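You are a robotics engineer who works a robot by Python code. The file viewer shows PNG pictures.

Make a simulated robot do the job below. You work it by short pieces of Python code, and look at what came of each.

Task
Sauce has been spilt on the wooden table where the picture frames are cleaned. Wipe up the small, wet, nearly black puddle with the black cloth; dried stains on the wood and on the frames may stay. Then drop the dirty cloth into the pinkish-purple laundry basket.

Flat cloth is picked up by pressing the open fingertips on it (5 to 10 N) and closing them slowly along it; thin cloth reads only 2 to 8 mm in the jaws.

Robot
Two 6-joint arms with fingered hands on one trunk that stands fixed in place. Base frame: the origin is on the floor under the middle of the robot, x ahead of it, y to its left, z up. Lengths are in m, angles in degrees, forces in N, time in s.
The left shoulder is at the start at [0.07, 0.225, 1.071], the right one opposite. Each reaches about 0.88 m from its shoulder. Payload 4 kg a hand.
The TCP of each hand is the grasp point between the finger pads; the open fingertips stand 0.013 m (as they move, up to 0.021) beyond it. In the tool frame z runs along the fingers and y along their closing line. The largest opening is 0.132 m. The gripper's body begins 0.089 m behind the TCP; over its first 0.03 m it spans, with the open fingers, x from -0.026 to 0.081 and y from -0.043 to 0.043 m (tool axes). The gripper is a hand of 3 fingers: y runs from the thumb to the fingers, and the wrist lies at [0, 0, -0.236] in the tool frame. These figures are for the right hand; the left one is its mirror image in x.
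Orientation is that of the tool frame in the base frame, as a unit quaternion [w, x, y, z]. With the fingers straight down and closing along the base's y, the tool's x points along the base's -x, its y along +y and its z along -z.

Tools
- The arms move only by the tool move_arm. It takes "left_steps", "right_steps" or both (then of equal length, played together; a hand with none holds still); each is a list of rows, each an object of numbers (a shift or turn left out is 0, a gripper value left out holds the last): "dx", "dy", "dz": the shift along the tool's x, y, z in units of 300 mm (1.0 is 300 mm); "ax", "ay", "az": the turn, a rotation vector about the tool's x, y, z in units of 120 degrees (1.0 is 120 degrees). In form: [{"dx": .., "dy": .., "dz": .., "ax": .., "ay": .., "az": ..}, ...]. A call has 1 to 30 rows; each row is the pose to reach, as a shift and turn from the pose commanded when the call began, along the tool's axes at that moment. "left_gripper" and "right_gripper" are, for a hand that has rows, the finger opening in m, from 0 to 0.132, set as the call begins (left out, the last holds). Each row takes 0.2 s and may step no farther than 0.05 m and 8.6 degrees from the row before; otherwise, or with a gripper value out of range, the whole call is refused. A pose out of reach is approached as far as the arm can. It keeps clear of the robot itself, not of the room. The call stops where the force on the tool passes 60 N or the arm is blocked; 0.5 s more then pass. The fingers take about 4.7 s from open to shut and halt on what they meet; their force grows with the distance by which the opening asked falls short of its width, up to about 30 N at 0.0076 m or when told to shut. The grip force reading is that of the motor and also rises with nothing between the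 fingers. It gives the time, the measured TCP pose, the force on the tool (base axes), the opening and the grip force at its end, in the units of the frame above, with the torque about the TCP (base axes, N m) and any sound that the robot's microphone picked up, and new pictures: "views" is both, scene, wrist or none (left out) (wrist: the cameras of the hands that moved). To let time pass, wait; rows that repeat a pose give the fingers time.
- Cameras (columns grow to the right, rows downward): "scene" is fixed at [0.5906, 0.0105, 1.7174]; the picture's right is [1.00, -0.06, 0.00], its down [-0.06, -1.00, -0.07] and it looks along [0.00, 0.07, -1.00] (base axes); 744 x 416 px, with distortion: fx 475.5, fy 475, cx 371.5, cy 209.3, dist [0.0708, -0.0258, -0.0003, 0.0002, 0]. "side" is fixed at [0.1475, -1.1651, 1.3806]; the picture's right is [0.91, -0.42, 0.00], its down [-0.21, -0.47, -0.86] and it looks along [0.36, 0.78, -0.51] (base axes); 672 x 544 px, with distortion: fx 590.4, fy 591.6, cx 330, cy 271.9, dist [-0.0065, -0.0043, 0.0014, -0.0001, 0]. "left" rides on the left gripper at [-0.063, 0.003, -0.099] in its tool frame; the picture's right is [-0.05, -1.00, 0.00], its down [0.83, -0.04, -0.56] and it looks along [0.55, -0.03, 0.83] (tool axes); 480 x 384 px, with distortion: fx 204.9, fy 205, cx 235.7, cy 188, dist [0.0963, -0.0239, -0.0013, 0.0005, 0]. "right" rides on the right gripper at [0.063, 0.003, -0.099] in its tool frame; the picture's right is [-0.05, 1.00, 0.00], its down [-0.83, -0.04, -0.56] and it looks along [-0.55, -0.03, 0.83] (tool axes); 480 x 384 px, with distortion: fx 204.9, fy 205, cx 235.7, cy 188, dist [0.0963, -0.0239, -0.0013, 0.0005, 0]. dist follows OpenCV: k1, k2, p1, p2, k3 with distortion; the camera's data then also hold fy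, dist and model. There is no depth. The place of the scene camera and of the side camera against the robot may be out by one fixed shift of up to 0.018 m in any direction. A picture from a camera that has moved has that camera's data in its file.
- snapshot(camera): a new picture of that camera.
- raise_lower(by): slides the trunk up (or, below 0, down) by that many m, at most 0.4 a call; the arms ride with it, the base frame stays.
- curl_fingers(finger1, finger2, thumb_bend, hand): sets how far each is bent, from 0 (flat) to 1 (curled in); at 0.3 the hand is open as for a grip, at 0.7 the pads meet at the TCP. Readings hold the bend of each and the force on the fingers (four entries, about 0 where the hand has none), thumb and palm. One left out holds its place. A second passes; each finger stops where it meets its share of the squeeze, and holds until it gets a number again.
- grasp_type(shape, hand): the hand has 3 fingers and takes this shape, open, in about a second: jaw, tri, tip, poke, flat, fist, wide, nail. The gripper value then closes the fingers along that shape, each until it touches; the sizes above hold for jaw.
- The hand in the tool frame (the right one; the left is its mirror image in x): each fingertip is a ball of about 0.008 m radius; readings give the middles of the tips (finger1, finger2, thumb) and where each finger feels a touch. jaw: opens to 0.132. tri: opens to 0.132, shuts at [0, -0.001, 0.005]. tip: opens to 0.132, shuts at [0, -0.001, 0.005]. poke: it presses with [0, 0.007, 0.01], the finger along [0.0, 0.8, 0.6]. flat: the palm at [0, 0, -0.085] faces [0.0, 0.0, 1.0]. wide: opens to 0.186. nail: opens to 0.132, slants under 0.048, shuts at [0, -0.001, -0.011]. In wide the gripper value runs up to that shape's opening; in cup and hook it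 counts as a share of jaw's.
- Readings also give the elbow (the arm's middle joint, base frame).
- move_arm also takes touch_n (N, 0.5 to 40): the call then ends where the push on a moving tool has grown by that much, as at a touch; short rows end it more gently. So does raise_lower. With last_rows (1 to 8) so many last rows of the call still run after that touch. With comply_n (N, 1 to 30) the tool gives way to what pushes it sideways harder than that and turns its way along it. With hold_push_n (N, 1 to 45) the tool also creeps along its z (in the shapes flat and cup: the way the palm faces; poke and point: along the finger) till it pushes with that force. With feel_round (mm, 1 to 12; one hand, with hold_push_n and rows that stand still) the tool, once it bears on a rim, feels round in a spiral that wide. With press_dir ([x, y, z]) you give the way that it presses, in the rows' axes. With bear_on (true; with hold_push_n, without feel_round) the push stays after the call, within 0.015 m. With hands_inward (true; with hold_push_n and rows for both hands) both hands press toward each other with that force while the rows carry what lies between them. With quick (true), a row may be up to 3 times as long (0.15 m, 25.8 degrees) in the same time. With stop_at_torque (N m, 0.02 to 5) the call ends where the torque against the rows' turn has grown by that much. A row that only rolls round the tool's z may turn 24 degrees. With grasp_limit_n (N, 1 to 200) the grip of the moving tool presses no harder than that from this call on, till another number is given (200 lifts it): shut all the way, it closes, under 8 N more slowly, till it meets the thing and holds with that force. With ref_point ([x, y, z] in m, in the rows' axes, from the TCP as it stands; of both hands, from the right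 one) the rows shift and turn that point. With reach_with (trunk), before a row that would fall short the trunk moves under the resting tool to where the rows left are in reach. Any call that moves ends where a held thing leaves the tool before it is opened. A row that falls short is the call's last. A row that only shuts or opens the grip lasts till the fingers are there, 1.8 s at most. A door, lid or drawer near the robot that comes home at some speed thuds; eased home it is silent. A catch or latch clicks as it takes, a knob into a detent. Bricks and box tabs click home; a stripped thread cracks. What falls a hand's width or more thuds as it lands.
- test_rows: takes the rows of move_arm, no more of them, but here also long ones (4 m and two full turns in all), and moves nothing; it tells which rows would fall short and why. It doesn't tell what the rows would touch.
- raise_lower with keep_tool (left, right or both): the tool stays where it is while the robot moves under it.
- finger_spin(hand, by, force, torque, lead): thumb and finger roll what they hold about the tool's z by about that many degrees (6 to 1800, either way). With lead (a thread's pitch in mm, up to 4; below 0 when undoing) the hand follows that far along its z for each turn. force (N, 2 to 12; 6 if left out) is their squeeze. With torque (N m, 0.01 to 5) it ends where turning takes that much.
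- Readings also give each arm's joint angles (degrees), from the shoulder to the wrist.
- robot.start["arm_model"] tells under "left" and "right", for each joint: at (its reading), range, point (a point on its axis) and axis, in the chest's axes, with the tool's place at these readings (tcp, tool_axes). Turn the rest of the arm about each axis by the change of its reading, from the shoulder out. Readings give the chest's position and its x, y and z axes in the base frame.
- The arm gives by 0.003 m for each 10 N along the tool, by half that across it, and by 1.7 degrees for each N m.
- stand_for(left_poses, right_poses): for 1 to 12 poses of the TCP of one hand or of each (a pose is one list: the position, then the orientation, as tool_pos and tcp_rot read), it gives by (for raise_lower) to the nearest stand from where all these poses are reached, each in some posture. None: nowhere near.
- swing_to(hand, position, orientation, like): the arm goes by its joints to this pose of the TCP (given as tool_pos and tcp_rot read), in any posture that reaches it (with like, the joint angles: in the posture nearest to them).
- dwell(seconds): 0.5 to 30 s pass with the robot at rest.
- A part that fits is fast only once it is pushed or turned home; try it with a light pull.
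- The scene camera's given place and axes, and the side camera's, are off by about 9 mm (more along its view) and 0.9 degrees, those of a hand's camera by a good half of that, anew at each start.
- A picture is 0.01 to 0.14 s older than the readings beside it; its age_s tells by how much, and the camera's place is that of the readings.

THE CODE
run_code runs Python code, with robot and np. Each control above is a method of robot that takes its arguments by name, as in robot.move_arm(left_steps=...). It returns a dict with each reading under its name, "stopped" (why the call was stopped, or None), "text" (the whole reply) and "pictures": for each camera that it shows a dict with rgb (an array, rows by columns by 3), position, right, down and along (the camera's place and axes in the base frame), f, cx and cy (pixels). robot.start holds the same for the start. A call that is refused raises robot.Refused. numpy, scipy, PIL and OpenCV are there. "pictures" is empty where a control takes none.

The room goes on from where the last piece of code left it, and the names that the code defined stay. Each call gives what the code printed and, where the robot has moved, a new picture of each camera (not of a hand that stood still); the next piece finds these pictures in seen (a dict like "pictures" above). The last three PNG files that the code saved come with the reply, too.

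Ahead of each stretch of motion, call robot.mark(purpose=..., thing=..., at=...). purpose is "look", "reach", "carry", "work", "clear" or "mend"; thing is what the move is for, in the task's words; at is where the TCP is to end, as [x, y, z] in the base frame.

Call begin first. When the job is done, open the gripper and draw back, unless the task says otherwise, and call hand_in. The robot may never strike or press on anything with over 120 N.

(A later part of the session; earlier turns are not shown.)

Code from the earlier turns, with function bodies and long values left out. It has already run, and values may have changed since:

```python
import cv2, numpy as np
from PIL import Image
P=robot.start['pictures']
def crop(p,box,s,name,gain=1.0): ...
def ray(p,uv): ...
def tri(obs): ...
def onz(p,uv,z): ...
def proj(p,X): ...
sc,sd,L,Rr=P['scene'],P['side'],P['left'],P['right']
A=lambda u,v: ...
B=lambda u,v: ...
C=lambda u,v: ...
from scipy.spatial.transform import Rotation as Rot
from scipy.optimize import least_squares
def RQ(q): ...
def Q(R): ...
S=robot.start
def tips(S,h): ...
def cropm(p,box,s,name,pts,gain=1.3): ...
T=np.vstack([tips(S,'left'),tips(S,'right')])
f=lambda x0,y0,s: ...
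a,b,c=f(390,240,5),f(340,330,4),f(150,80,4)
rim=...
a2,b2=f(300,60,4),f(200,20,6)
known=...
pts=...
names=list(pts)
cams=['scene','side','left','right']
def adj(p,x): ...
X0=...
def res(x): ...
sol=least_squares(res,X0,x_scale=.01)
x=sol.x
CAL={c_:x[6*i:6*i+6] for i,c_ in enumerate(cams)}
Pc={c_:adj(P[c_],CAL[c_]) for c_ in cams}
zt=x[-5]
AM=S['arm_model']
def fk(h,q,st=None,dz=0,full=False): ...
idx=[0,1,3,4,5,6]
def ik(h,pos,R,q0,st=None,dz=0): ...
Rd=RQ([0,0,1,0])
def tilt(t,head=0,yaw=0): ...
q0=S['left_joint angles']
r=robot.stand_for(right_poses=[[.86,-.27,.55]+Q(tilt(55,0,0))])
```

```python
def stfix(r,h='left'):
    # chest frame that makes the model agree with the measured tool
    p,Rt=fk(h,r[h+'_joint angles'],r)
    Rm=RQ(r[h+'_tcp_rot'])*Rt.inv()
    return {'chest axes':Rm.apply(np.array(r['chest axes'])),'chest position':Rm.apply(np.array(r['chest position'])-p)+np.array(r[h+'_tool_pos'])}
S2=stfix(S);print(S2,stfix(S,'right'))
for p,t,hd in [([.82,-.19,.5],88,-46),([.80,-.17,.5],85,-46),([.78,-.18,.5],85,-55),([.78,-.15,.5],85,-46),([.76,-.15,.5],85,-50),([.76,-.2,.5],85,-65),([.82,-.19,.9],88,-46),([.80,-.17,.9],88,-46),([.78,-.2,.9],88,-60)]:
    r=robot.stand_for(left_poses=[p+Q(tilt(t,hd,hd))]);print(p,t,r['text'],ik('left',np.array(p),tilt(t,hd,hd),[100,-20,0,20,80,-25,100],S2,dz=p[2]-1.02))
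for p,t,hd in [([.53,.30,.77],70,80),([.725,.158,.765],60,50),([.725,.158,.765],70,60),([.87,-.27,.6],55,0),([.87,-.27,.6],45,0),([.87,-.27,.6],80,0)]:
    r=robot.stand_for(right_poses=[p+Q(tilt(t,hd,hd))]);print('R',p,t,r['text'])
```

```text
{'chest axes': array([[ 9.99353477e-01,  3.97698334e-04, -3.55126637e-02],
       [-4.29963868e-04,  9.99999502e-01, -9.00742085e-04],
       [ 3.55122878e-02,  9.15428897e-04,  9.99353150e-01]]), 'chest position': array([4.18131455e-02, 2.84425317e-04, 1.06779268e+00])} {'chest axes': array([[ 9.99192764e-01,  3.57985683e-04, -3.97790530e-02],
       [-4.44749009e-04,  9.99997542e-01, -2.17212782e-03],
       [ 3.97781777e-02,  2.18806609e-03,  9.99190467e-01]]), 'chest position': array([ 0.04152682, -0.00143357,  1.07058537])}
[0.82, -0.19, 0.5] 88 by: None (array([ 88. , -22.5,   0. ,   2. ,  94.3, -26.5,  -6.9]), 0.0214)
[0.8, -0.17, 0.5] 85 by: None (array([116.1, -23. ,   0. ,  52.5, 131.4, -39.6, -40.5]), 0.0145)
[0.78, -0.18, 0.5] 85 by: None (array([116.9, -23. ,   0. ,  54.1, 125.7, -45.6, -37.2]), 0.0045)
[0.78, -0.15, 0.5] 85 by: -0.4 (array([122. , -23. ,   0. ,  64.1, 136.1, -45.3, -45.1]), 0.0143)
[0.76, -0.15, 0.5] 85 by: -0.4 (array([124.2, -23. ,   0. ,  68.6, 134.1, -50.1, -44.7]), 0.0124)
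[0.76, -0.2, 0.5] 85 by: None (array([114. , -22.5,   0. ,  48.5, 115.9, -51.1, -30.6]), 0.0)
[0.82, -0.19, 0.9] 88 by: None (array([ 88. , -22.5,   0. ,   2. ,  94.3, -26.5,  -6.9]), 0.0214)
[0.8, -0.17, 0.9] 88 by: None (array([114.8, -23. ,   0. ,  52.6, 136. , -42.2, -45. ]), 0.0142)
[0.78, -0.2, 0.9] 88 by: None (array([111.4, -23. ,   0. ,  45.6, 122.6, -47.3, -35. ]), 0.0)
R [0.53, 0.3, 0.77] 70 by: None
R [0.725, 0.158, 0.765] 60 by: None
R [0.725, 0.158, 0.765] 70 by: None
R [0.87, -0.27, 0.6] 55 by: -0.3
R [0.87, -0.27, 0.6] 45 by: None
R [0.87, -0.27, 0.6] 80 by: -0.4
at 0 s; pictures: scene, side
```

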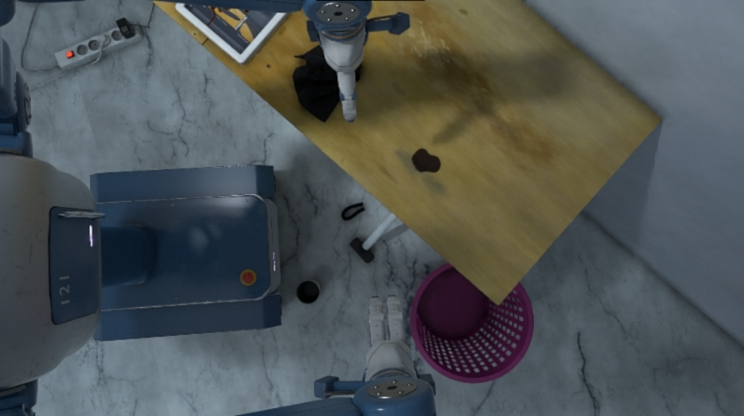

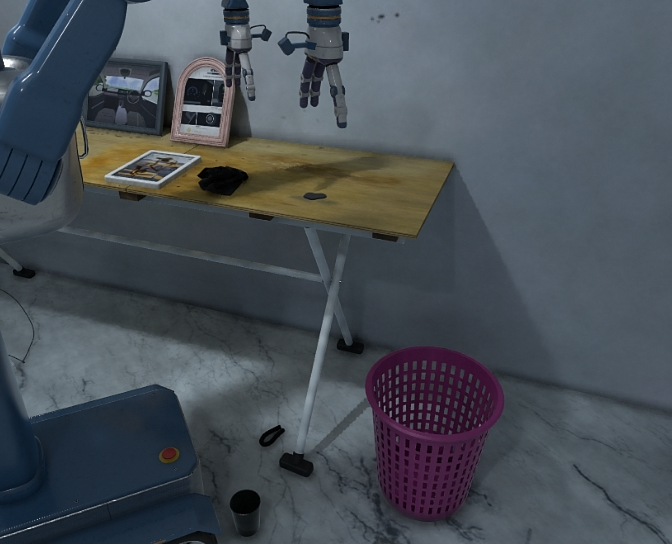

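```python
from scipy.spatial.transform import Slerp
from scipy.interpolate import CubicSpline
cmd={h:(np.array(S[h+'_tool_pos']),RQ(S[h+'_tcp_rot'])) for h in('left','right')}
last=S
def rows_of(h,poses):
    p0,R0=cmd[h];out=[]
    for p,R in poses:
        d=R0.inv().apply(np.array(p,float)-p0)/.3;a_=np.degrees((R0.inv()*R).as_rotvec())/120
        out.append(dict(dx=float(d[0]),dy=float(d[1]),dz=float(d[2]),ax=float(a_[0]),ay=float(a_[1]),az=float(a_[2])))
    return out
def path(h,wps,n,ease=True,start=None):
    W=[start or cmd[h]]+[(np.array(p,float),R) for p,R in wps]
    d=[max(np.linalg.norm(W[i+1][0]-W[i][0])/.05,np.degrees((W[i+1][1]*W[i][1].inv()).magnitude())/8.6,1e-3) for i in range(len(W)-1)]
    s=np.r_[0,np.cumsum(d)];s/=s[-1]
    cs=CubicSpline(s,np.array([w[0] for w in W]),bc_type='natural');sl=Slerp(s,Rot.concatenate([w[1] for w in W]))
    u=np.arange(1,n+1)/n
    if ease:u=.4*u+.6*(1-np.cos(np.pi*u))/2
    return [(cs(t),sl(min(t,1))) for t in u]
def show(r,hs=('left',)):
    print('t',r['t'],'stopped',r['stopped'],'trunk',r['chest position'])
    for h in hs:
        for k in('tool_pos','tcp_rot','contact_force','torque','grip_width','grip_force','finger forces','joint angles'):print(' ',h,k,r[h+'_'+k])
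    for l in r['text'].split('\n'):
        if not l.startswith(('left_','right_','t:','chest','trunk')):print('  >',l)
def sync(r,h):cmd[h]=(np.array(r[h+'_tool_pos']),RQ(r[h+'_tcp_rot']))
for t in (6,10,13):
    print(t,robot.test_rows(left_steps=rows_of('left',[(p,tilt(t)) for p in([.53,.34,.83],[.53,.34,.76],[.70,.25,.762],[.725,.16,.762],[.745,.08,.762],[.76,.16,.762])]))['text'])
```

```text
6 left hand would fall short: row 5, 6 (row 5: the arm is stretched; short by 0.058 m and 0.0 degrees; no clear posture reaches the last pose from here; it does with the tool turned by [0.0, -30.0, 0.0] degrees about the base axes; with reach_with the robot looks for a place from which the rows are in reach)
left fingertips at the last pose, as now bent (base frame): [[0.77, 0.234, 0.759], [0.746, 0.234, 0.757], [0.758, 0.085, 0.759]]
10 left hand would fall short: row 5, 6 (row 5: the arm is stretched; short by 0.02 m and 0.0 degrees; no clear posture reaches the last pose from here; it does with the tool turned by [0.0, -30.0, 0.0] degrees about the base axes; with reach_with the robot looks for a place from which the rows are in reach)
left fingertips at the last pose, as now bent (base frame): [[0.771, 0.234, 0.76], [0.747, 0.234, 0.756], [0.758, 0.085, 0.759]]
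13 every row is in reach
left fingertips at the last pose, as now bent (base frame): [[0.771, 0.234, 0.761], [0.747, 0.234, 0.755], [0.759, 0.085, 0.759]]
at 0 s; pictures: scene, side
```

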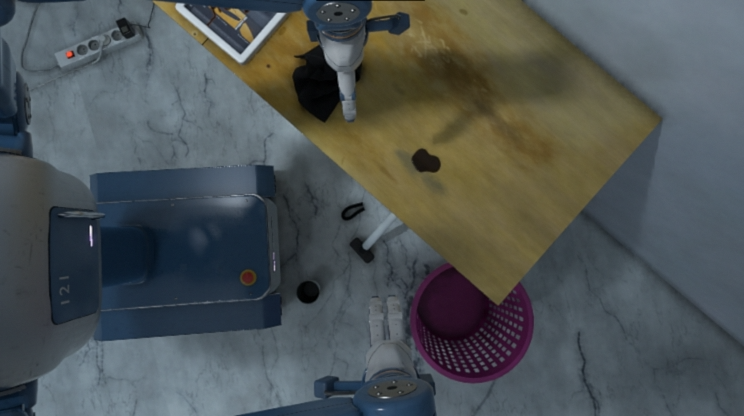

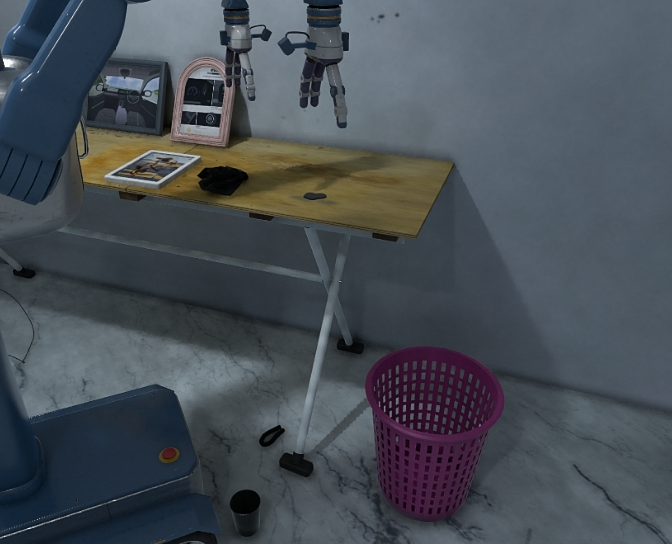

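```python
def go(h,poses,**kw):
    r=robot.move_arm(**{h+'_steps':rows_of(h,poses)},**kw)
    global last;last=r
    if r['stopped'] or 'hold_push_n' in kw: sync(r,h)
    else: cmd[h]=(np.array(poses[-1][0],float),poses[-1][1])
    show(r,(h,));return r
robot.mark(purpose='reach',thing='black cloth',at=[.532,.34,.76])
r=go('left',path('left',[([.543,.325,.90],tilt(6)),([.532,.34,.82],tilt(8))],8),left_gripper=.10)
```

```text
t 3.0 stopped None trunk [0.019, 0.0001, 1.0711]
  left tool_pos [0.5306, 0.3398, 0.8208]
  left tcp_rot [0.069, 0.002, 0.998, -0.002]
  left contact_force [-0.1, 0.5, -0.1]
  left torque [-0.02, -0.02, 0.01]
  left grip_width 0.0995
  left grip_force 0.1
  left finger forces [0.1, 0.1, 0.1, 0.0, 0.0, 0.1]
  left joint angles [145.9, 27.3, 0.0, 108.2, -39.4, -31.5, 105.4]
  > left joints allow a turn about the tool's z of: [270.0, -70.0]
at 3 s; pictures: scene, left, side
```

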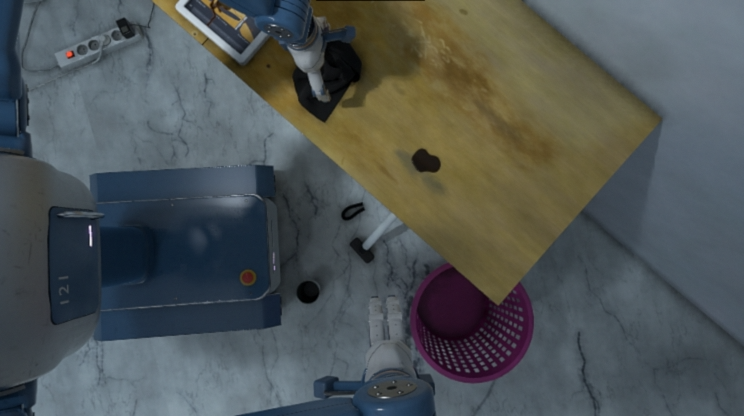

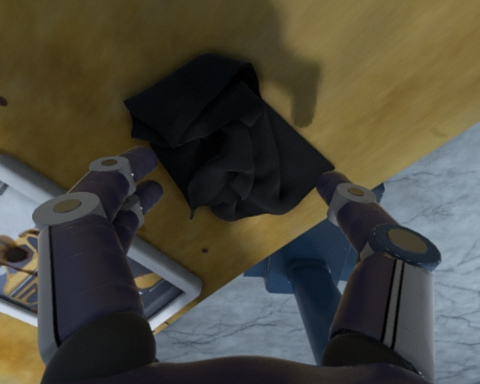

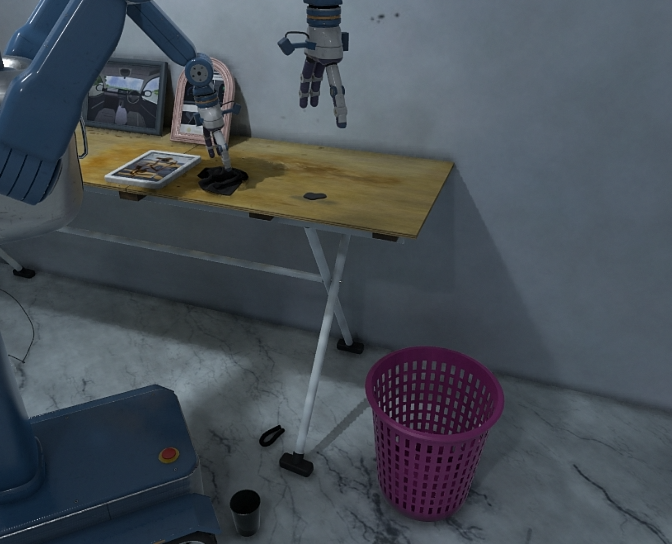

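```python
def calw(p,h,r):
    D=RQ(r[h+'_tcp_rot'])*RQ(S[h+'_tcp_rot']).inv()
    return adj(p,np.r_[D.apply(CAL[h][:3]),D.apply(CAL[h][3:])])
L2=calw(seen['left'],'left',r)
tp=tips(r,'left');print(tp)
land=tp+[0,0,.752-tp[:,2].mean()]
cropm(L2,(100,30,360,250),4,'a.png',np.vstack([land,land.mean(0),tp]),2.2)
print(tri([(L2,(336,168)),(Pc['left'],C(541,544))]),tri([(L2,(205,250)),(Pc['left'],C(297,729))]),tri([(L2,(124,101)),(Pc['left'],C(113,408))]))
```

```text
[[0.54302814 0.39652904 0.81571992]
 [0.52004949 0.39671518 0.81252664]
 [0.53038203 0.28218657 0.81718125]]
(array([0.5227, 0.2525, 0.7539]), [0.0004, 0.0004]) (array([0.4104, 0.3745, 0.7414]), [0.0008, 0.0008]) (array([0.5706, 0.4256, 0.7654]), [0.0002, 0.0002])
at 3 s; pictures: a.png
```

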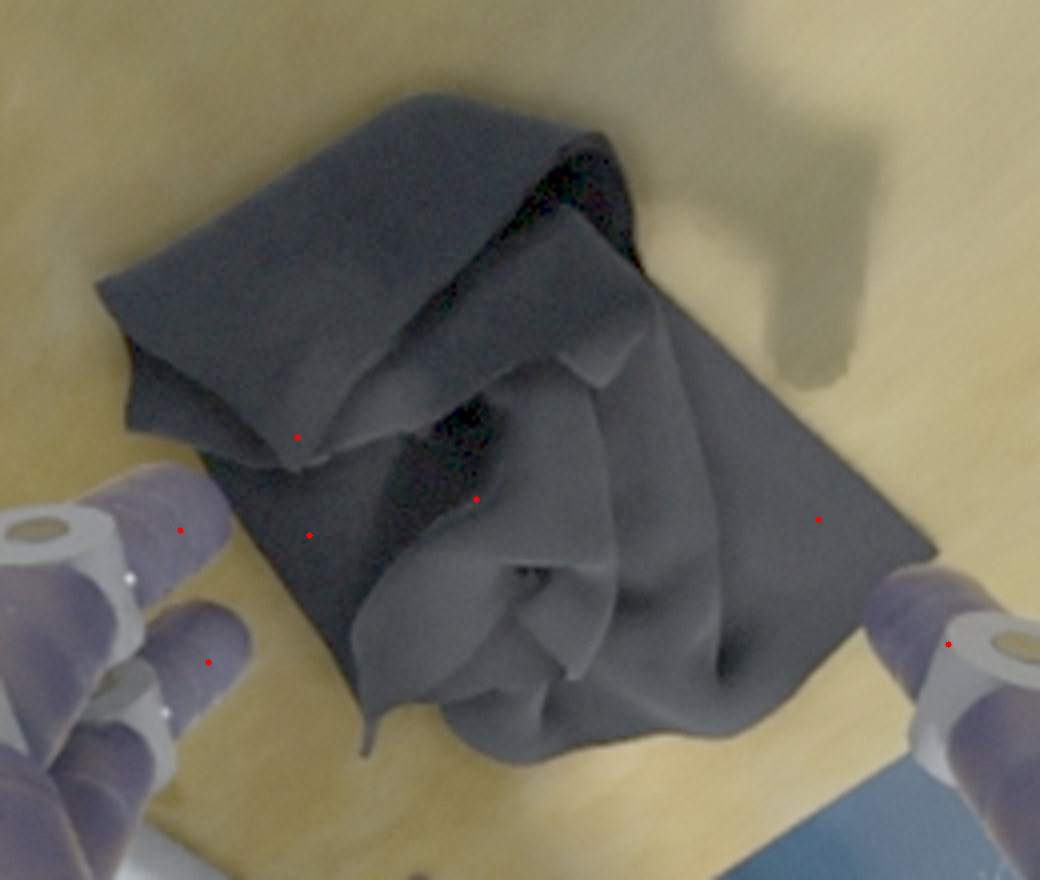

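```python
r=go('left',[([.533,.34,z],tilt(8)) for z in(.805,.79,.78,.772,.766,.761,.757,.753,.749,.745)],touch_n=5)
print(tips(r,'left'))
```

```text
t 6.1 stopped stopped in row 7 (left hand): the force on the tool changed by as much as was asked; the commanded pose now lies on the row's line, as far along as the tool got trunk [0.0187, -0.0003, 1.071]
  left tool_pos [0.5312, 0.339, 0.7682]
  left tcp_rot [0.069, 0.002, 0.998, 0.0]
  left contact_force [0.8, 0.5, 2.2]
  left torque [0.09, -0.08, -0.01]
  left grip_width 0.0995
  left grip_force 0.0
  left finger forces [0.1, 0.0, 0.0, 0.0, 0.0, 0.0]
  left joint angles [137.4, 26.1, 0.0, 106.9, -41.7, -24.3, 107.8]
  > left joints allow a turn about the tool's z of: [270.0, -70.0]
  > stopped in row 7 (left hand): the force on the tool changed by as much as was asked; the commanded pose now lies on the row's line, as far along as the tool got
[[0.54392061 0.39645046 0.76550914]
 [0.51937293 0.39714935 0.76199733]
 [0.53099795 0.28140141 0.76435146]]
at 6 s; pictures: scene, left, side
```

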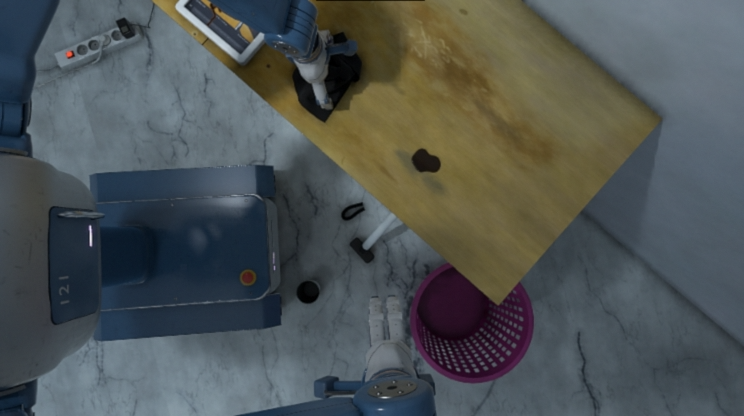

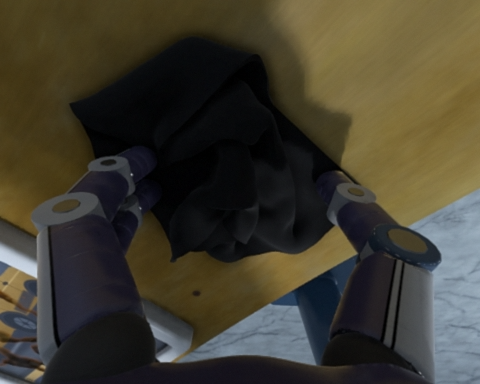

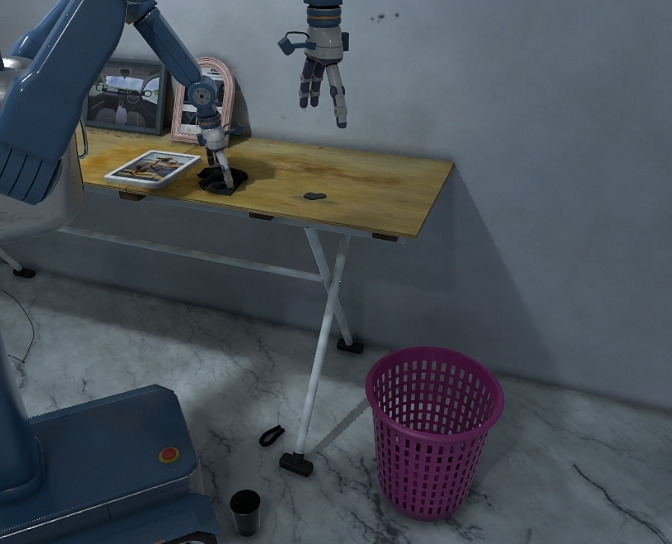

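```python
def down(h): return [float(v) for v in cmd[h][1].inv().apply([0,0,-1.])]
r=go('left',[cmd['left']]*3,hold_push_n=6,press_dir=down('left'))
r=go('left',[cmd['left']]*4,hold_push_n=6,press_dir=down('left'),left_gripper=0.0)
print(tips(r,'left'))
```

```text
t 7.1 stopped None trunk [0.0203, -0.0016, 1.0708]
  left tool_pos [0.5308, 0.3394, 0.7681]
  left tcp_rot [0.068, 0.002, 0.998, 0.002]
  left contact_force [0.8, -1.0, 5.2]
  left torque [0.29, -0.01, -0.02]
  left grip_width 0.0995
  left grip_force 0.0
  left finger forces [0.0, 0.0, 0.1, 0.1, 0.0, 0.0]
  left joint angles [137.3, 26.1, 0.0, 106.8, -42.1, -24.2, 108.2]
  > left joints allow a turn about the tool's z of: [270.0, -70.0]
t 10.6 stopped None trunk [0.02, -0.0013, 1.0708]
  left tool_pos [0.5309, 0.3397, 0.7649]
  left tcp_rot [0.07, 0.0, 0.998, -0.001]
  left contact_force [-0.2, 1.0, 6.4]
  left torque [0.13, -0.06, 0.04]
  left grip_width 0.0179
  left grip_force 30.0
  left finger forces [0.0, 0.0, 0.0, 0.0, 0.0, 0.0]
  left joint angles [137.0, 26.3, 0.0, 106.9, -42.1, -23.7, 108.3]
  > left joints allow a turn about the tool's z of: [270.0, -70.0]
[[0.54291811 0.34849403 0.76273895]
 [0.52002139 0.34709684 0.76254359]
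 [0.53043095 0.32639956 0.76465868]]
at 11 s; pictures: scene, left, side
```

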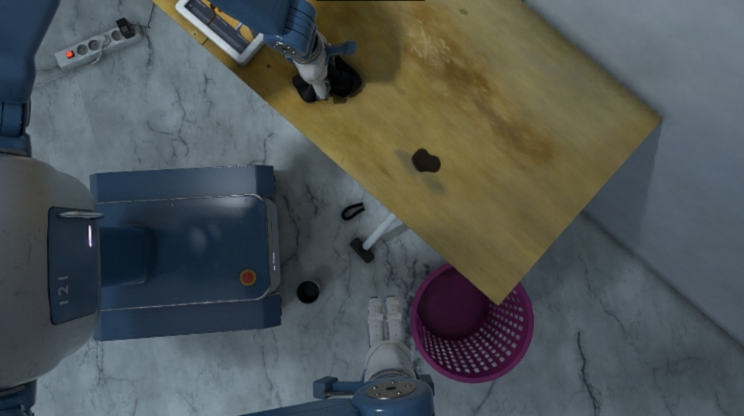

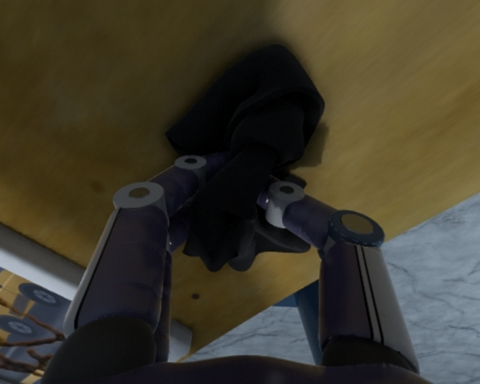

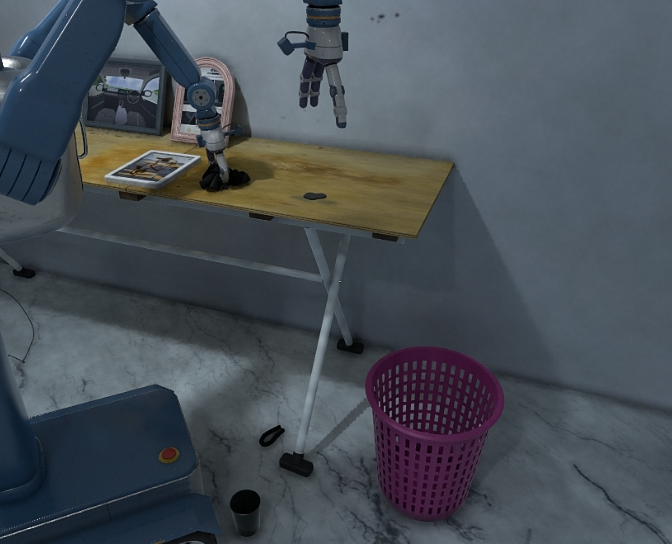

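```python
crop(seen['left'],(130,20,370,290),4,'a.png',2.4)
crop(seen['side'],(185,140,270,205),12,'b.png',2.2)
crop(seen['scene'],(280,35,380,130),9,'c.png',2.2)
print(r['text'])
```

```text
t: 10.6
left_tool_pos: [0.5309, 0.3397, 0.7649]
left_tcp_rot: [0.07, 0.0, 0.998, -0.001]
left_contact_force: [-0.2, 1.0, 6.4]
left_mean force: [-0.29, 0.97, 3.42]
left_torque: [0.13, -0.06, 0.04]
left_grip_width: 0.0179
left_grip_force: 30.0
left_shape: jaw
left_bend: [0.7, 0.71, 0.64]
left_finger forces: [0.0, 0.0, 0.0, 0.0, 0.0, 0.0]
left_fingertips: [[-0.0116, 0.0088, 0.0038], [0.0111, 0.0074, 0.0008], [0.0005, -0.0133, 0.0002]]
left_joint angles: [137.0, 26.3, 0.0, 106.9, -42.1, -23.7, 108.3]
left_elbow: [0.2884, 0.3671, 1.2599]
right_tool_pos: [0.6113, -0.1522, 1.067]
right_tcp_rot: [-0.001, 0.003, 1.0, -0.001]
right_contact_force: [-0.4, 0.7, 0.8]
right_mean force: [-0.36, 0.05, 0.0]
right_torque: [-0.02, 0.01, -0.01]
right_grip_width: 0.1319
right_grip_force: 0.1
right_shape: jaw
right_bend: [0.3, 0.3, 0.3]
right_finger forces: [0.0, 0.0, 0.0, 0.1, 0.0, 0.0]
right_fingertips: [[0.0114, 0.074, 0.0049], [-0.0122, 0.0744, 0.0047], [0.0002, -0.0754, 0.0042]]
right_joint angles: [146.8, -8.5, 0.0, 63.2, 7.0, -82.5, -85.9]
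right_elbow: [0.2702, -0.1756, 1.3235]
left joints allow a turn about the tool's z of: [270.0, -70.0]
trunk travel left (down, up): [-0.604, 0.236]
chest position: [0.02, -0.0013, 1.0708]
chest axes: [[0.9998, 0.0, -0.0184], [0.0, 1.0, 0.0002], [0.0184, -0.0002, 0.9998]]
at 11 s; pictures: a.png, b.png, c.png
```

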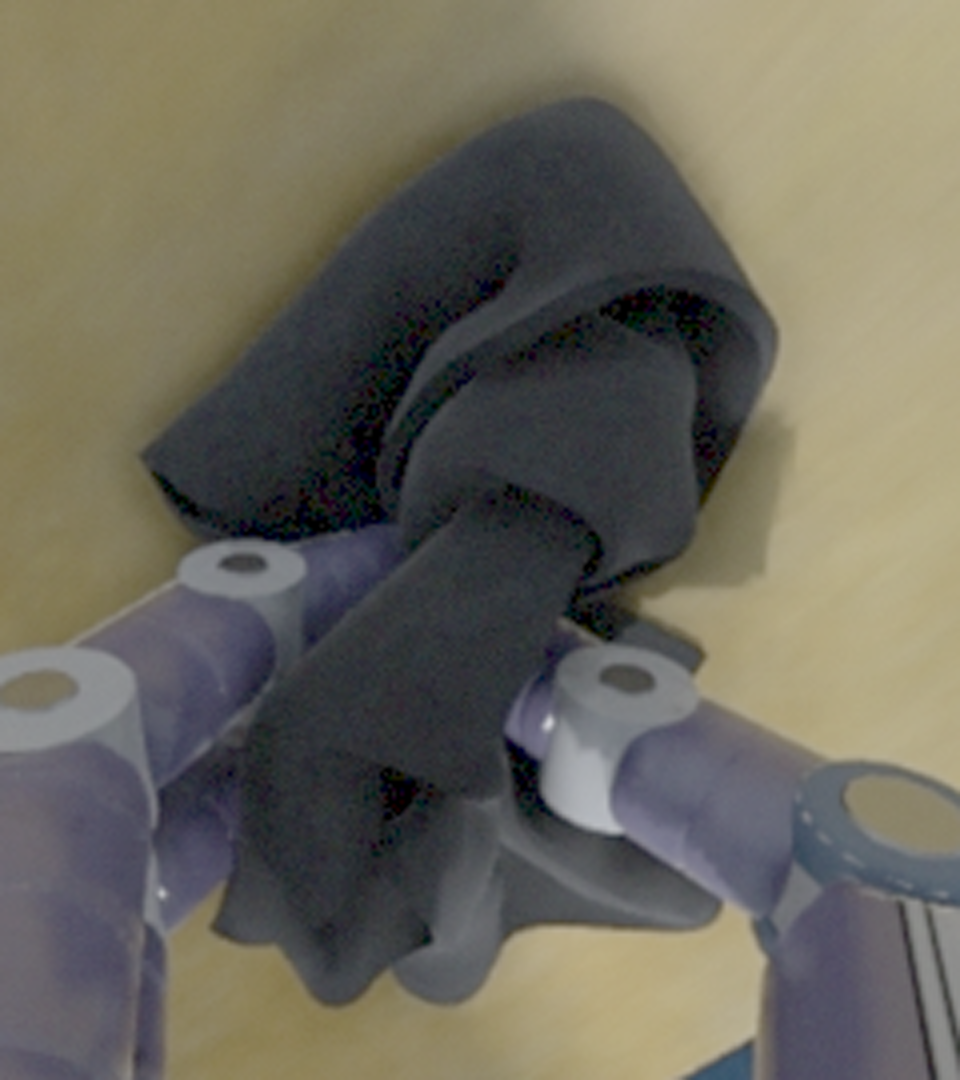

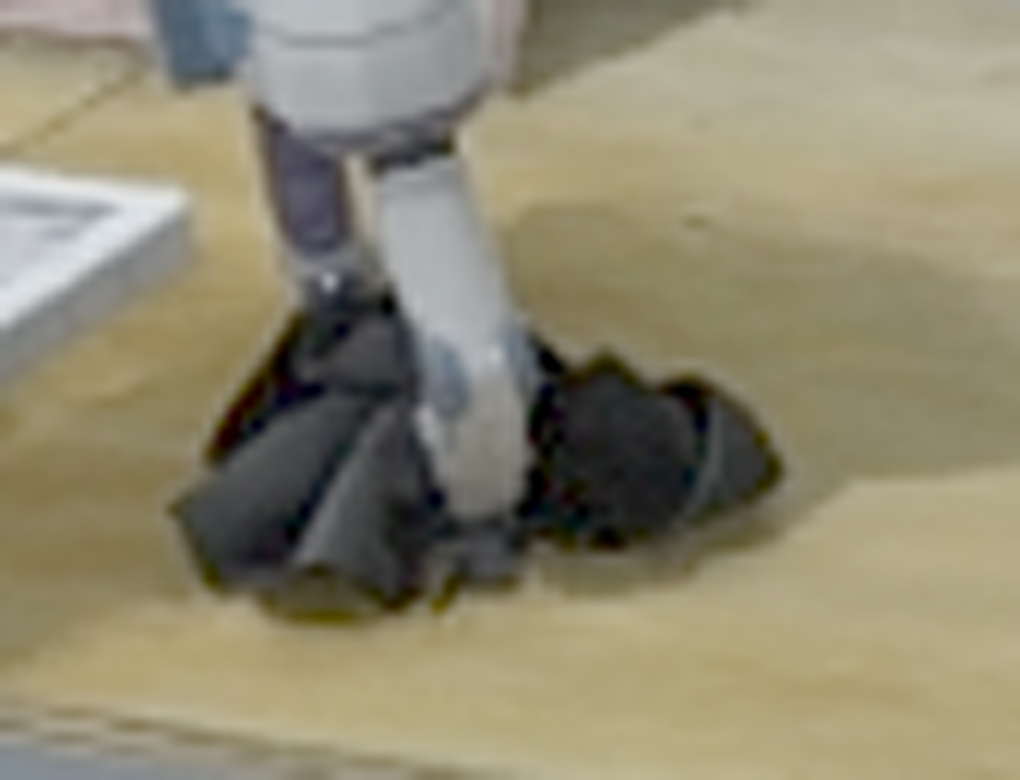

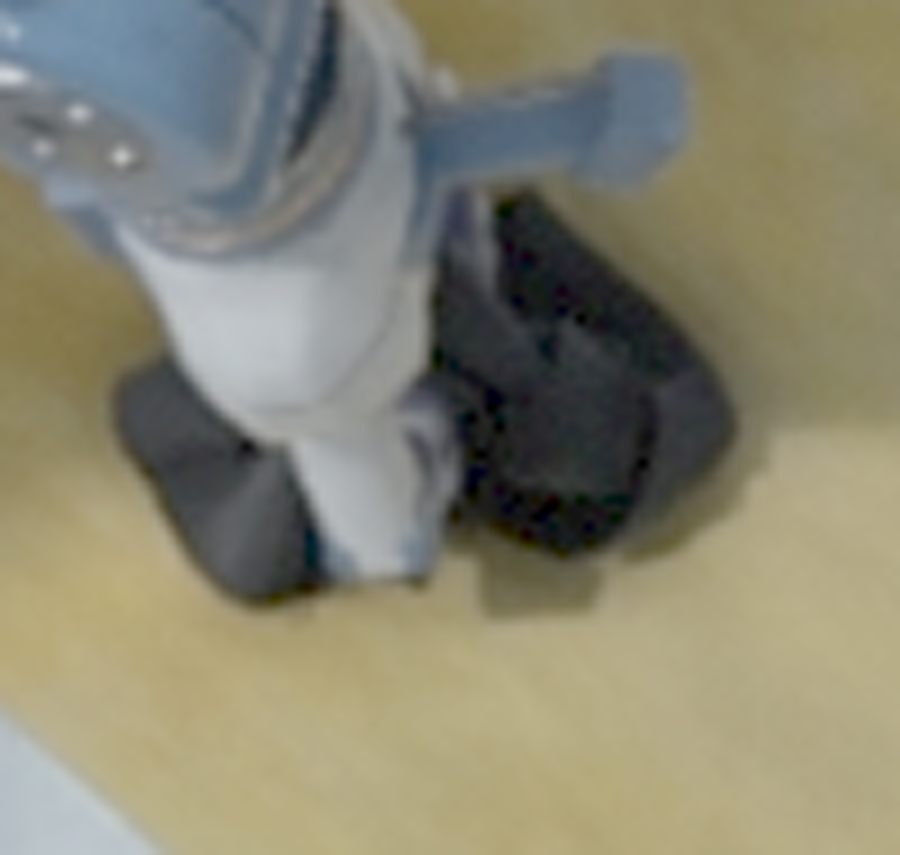

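```python
robot.mark(purpose='carry',thing='black cloth',at=[.718,.225,.768])
r=go('left',path('left',[([.545,.332,.80],tilt(8.5)),([.625,.285,.82],tilt(10.5)),([.705,.234,.803],tilt(12.5)),([.718,.225,.782],tilt(13))],10))
crop(seen['side'] if False else robot.snapshot(camera='side')['pictures']['side'],(250,140,350,215),10,'b.png',2.0)
```

```text
t 13.4 stopped None trunk [0.0212, -0.0003, 1.0708]
  left tool_pos [0.7174, 0.2239, 0.7773]
  left tcp_rot [0.109, 0.002, 0.994, 0.002]
  left contact_force [-0.3, 0.3, 0.1]
  left torque [0.02, 0.02, 0.0]
  left grip_width 0.0149
  left grip_force 29.8
  left finger forces [0.0, 0.0, 0.0, 0.1, 0.1, 0.0]
  left joint angles [116.0, -0.2, 0.0, 62.4, -0.4, -40.0, 90.3]
  > left joints allow a turn about the tool's z of: [260.0, -80.0]
at 14 s; pictures: scene, left, side, b.png
```

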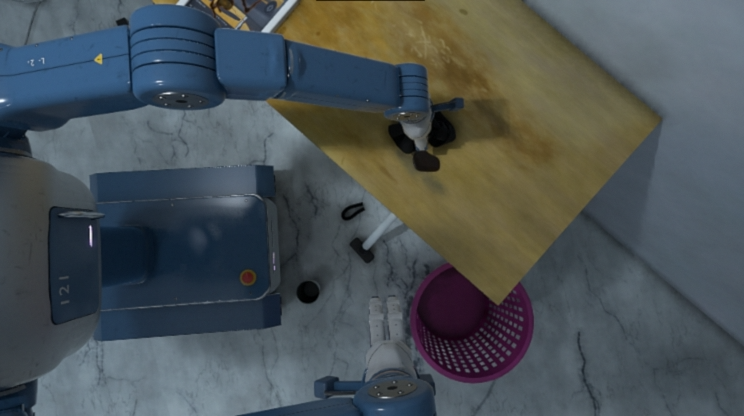

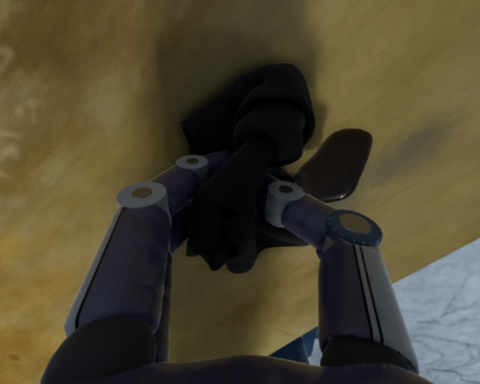

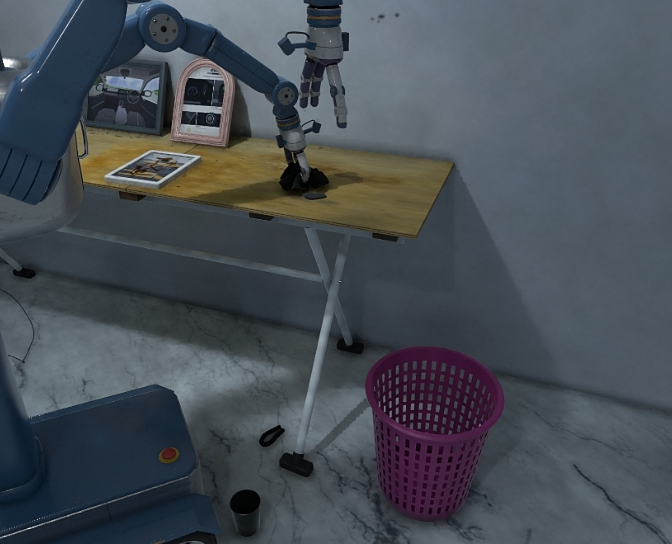

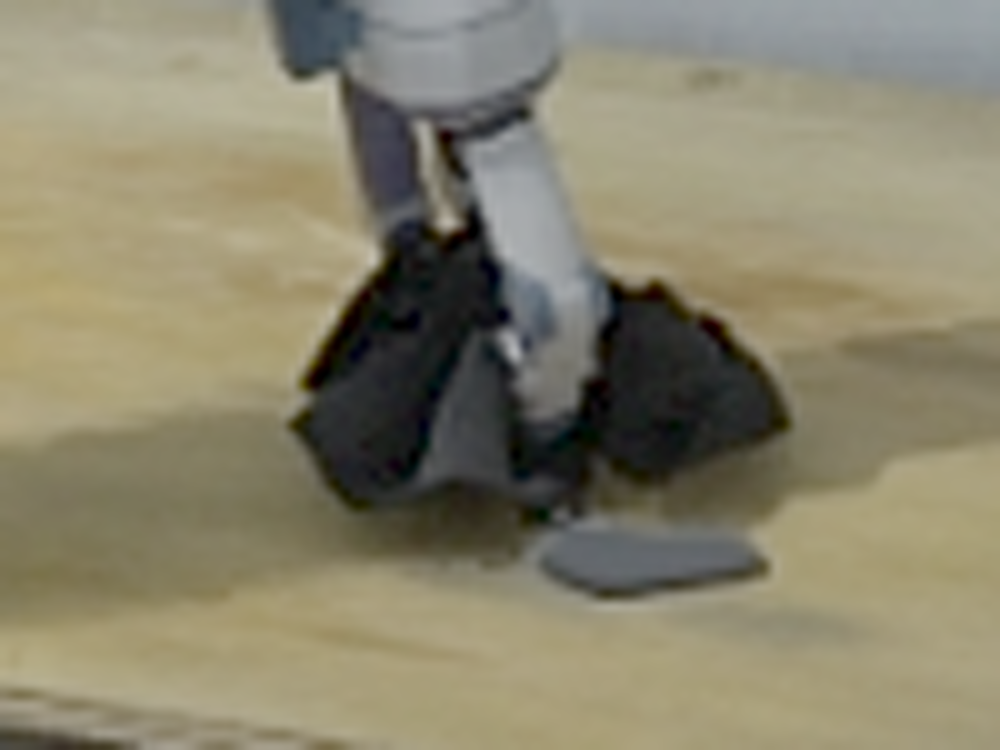

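```python
L3=calw(seen['left'],'left',r)
print([onz(L3,u,.747)[:2].tolist() for u in[(352,128),(372,140),(352,198),(300,195)]])
robot.mark(purpose='work',thing='puddle of sauce',at=[.728,.095,.763])
r=go('left',[([.719,.222,z],tilt(13)) for z in(.776,.771,.767,.763,.759,.755)],touch_n=3)
r=go('left',path('left',[([.728,.095,cmd['left'][0][2]],tilt(13))],14),hold_push_n=6,press_dir=down('left'))
```

```text
[[0.7523, 0.1527], [0.745, 0.1379], [0.7027, 0.1401], [0.7034, 0.1783]]
t 15.3 stopped stopped in row 5 (left hand): the force on the tool changed by as much as was asked; the commanded pose now lies on the row's line, as far along as the tool got trunk [0.0211, -0.0004, 1.0707]
  left tool_pos [0.7184, 0.2224, 0.7653]
  left tcp_rot [0.11, 0.002, 0.994, 0.002]
  left contact_force [0.3, -1.0, 1.5]
  left torque [0.01, 0.0, 0.04]
  left grip_width 0.0149
  left grip_force 30.4
  left finger forces [0.1, 0.0, 0.0, 0.0, 0.0, 0.0]
  left joint angles [114.3, -0.4, 0.0, 61.3, -0.3, -39.2, 90.5]
  > left joints allow a turn about the tool's z of: [260.0, -80.0]
  > stopped in row 5 (left hand): the force on the tool changed by as much as was asked; the commanded pose now lies on the row's line, as far along as the tool got
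t 18.8 stopped None trunk [0.0189, 0.0, 1.0712]
  left tool_pos [0.7299, 0.0948, 0.7635]
  left tcp_rot [0.117, -0.002, 0.993, 0.0]
  left contact_force [-0.4, 0.6, 5.4]
  left torque [0.08, 0.01, 0.01]
  left grip_width 0.0149
  left grip_force 29.8
  left finger forces [0.1, 0.1, 0.0, 0.1, 0.0, 0.0]
  left joint angles [109.5, -13.7, 0.0, 50.6, 1.7, -44.3, 102.7]
  > left joints allow a turn about the tool's z of: [270.0, -70.0]
at 19 s; pictures: scene, left, side
```

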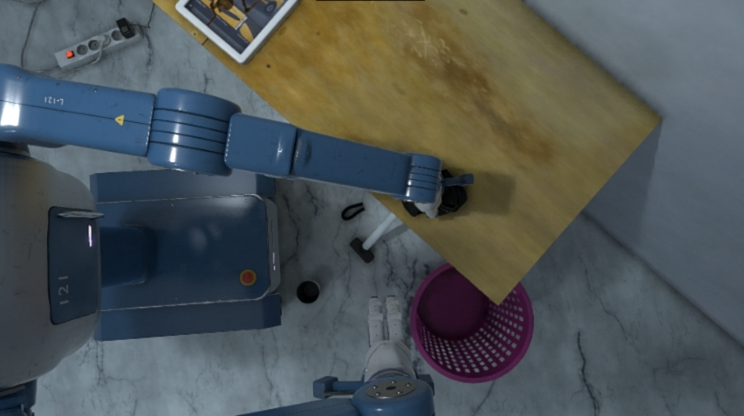

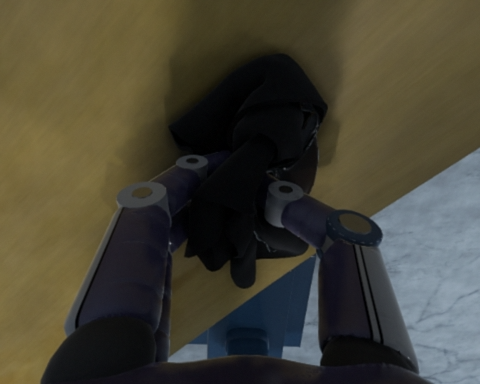

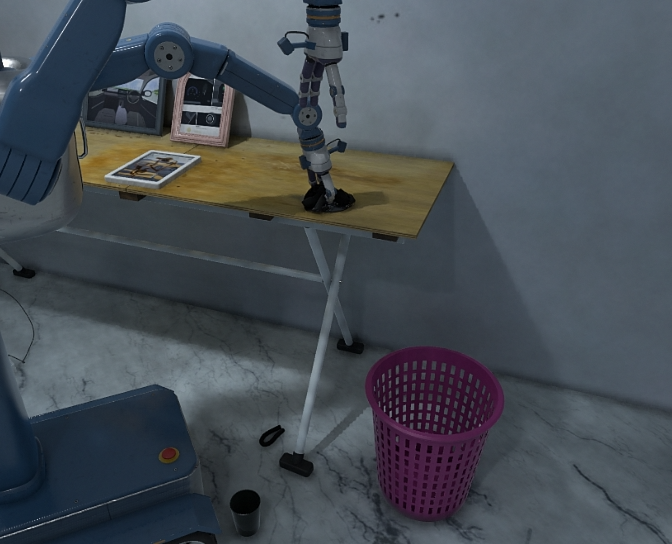

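```python
crop(seen['left'],(150,40,370,300),4,'a.png',2.4)
crop(seen['side'],(285,165,375,230),12,'b.png',2.2)
crop(seen['scene'],(385,135,490,235),9,'c.png',2.0)
```

```text
at 19 s; pictures: a.png, b.png, c.png
```

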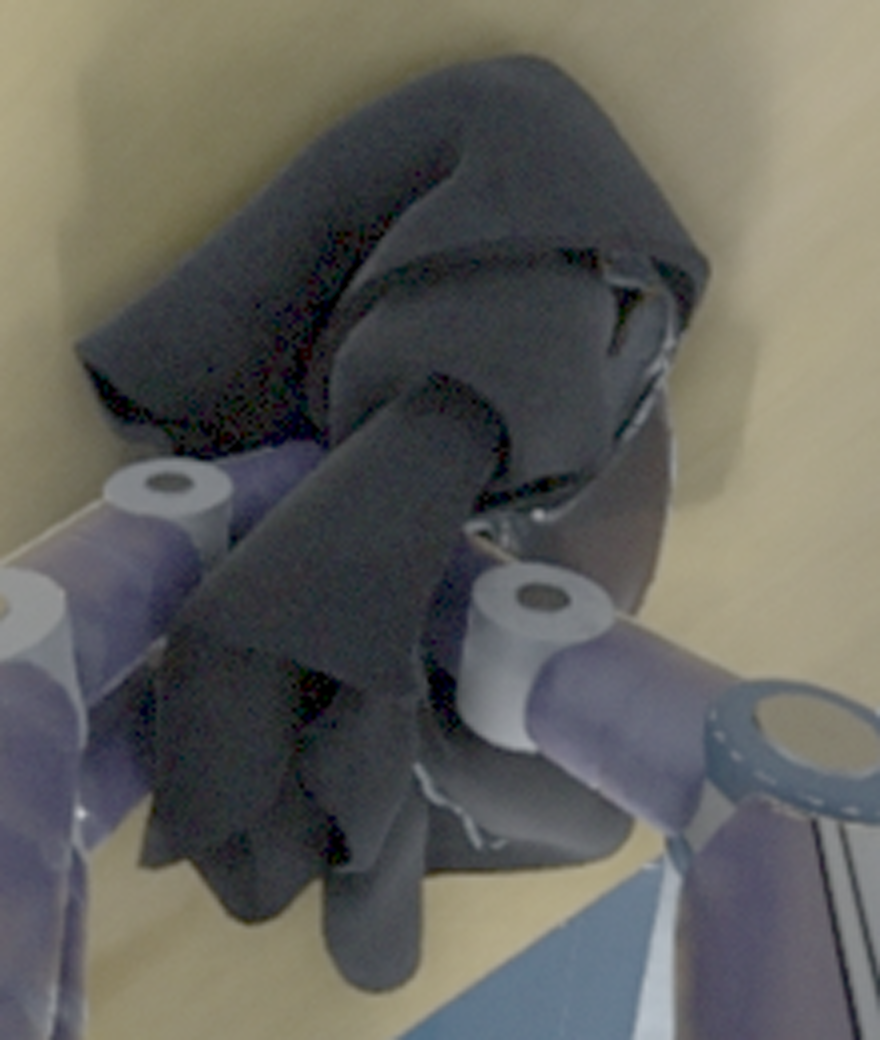

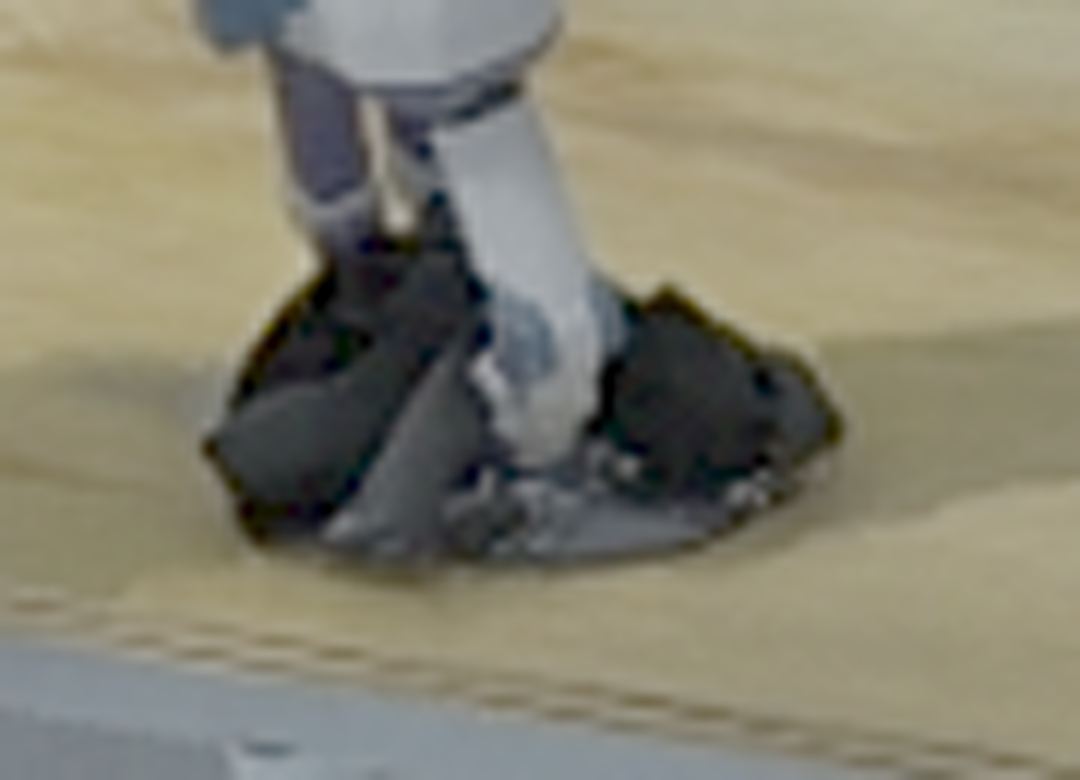

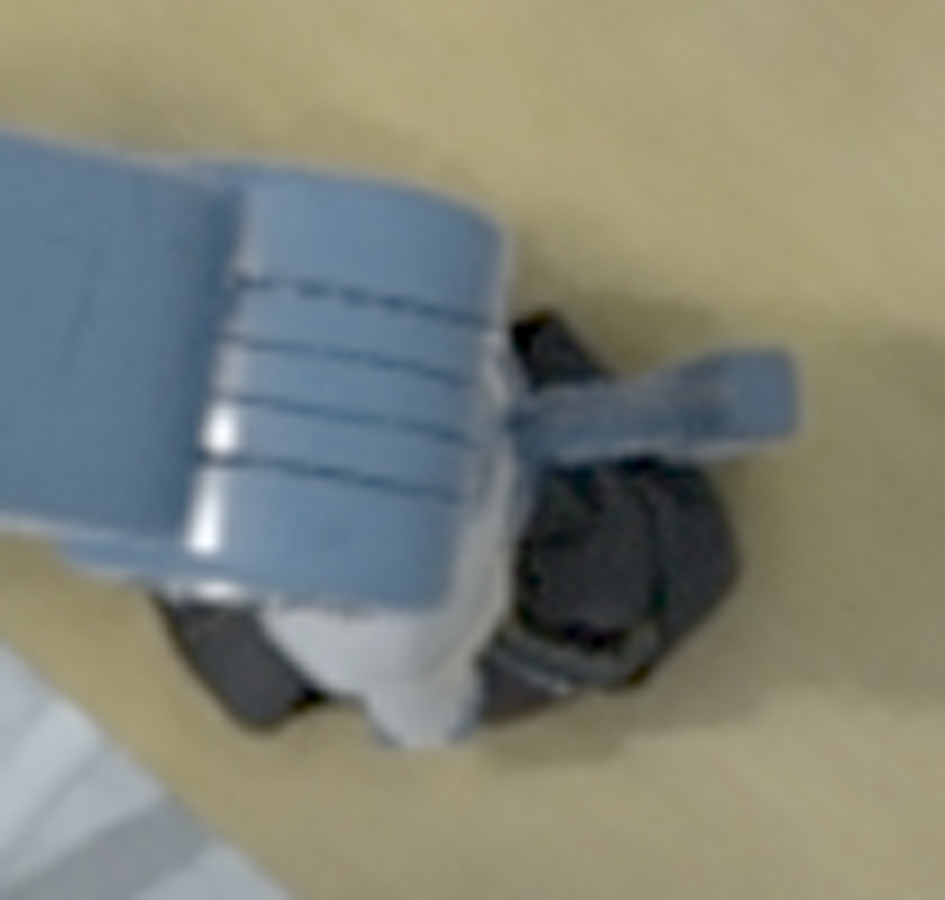

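```python
L4=calw(seen['left'],'left',r);g=f(150,40,4)
print([onz(L4,g(*u),.747)[:2].tolist() for u in[(668,380),(672,490),(640,610),(530,550)]])
g=f(285,165,12)
print([onz(Pc['side'],g(*u),.747)[:2].tolist() for u in[(740,520),(680,548),(560,565),(450,565),(380,562)]])
r=robot.dwell(seconds=4);show(r)
crop(robot.snapshot(camera='left')['pictures']['left'],(150,40,370,300),4,'a.png',2.4)
crop(robot.snapshot(camera='side')['pictures']['side'],(285,165,375,230),12,'b.png',2.2)
```

```text
[[0.7614, 0.0515], [0.7445, 0.0475], [0.7238, 0.0488], [0.7335, 0.0687]]
[[0.7676, 0.0542], [0.7501, 0.047], [0.7237, 0.0501], [0.7028, 0.0597], [0.6901, 0.0671]]
t 25.9 stopped None trunk [0.019, 0.0001, 1.0712]
  left tool_pos [0.7311, 0.0944, 0.7641]
  left tcp_rot [0.115, -0.003, 0.993, 0.001]
  left contact_force [-0.2, 0.3, 3.5]
  left torque [0.03, 0.01, 0.03]
  left grip_width 0.0149
  left grip_force 29.6
  left finger forces [0.1, 0.0, 0.0, 0.0, 0.0, 0.0]
  left joint angles [109.2, -13.8, 0.0, 49.9, 1.4, -44.9, 103.1]
at 27 s; pictures: scene, side, a.png, b.png
```

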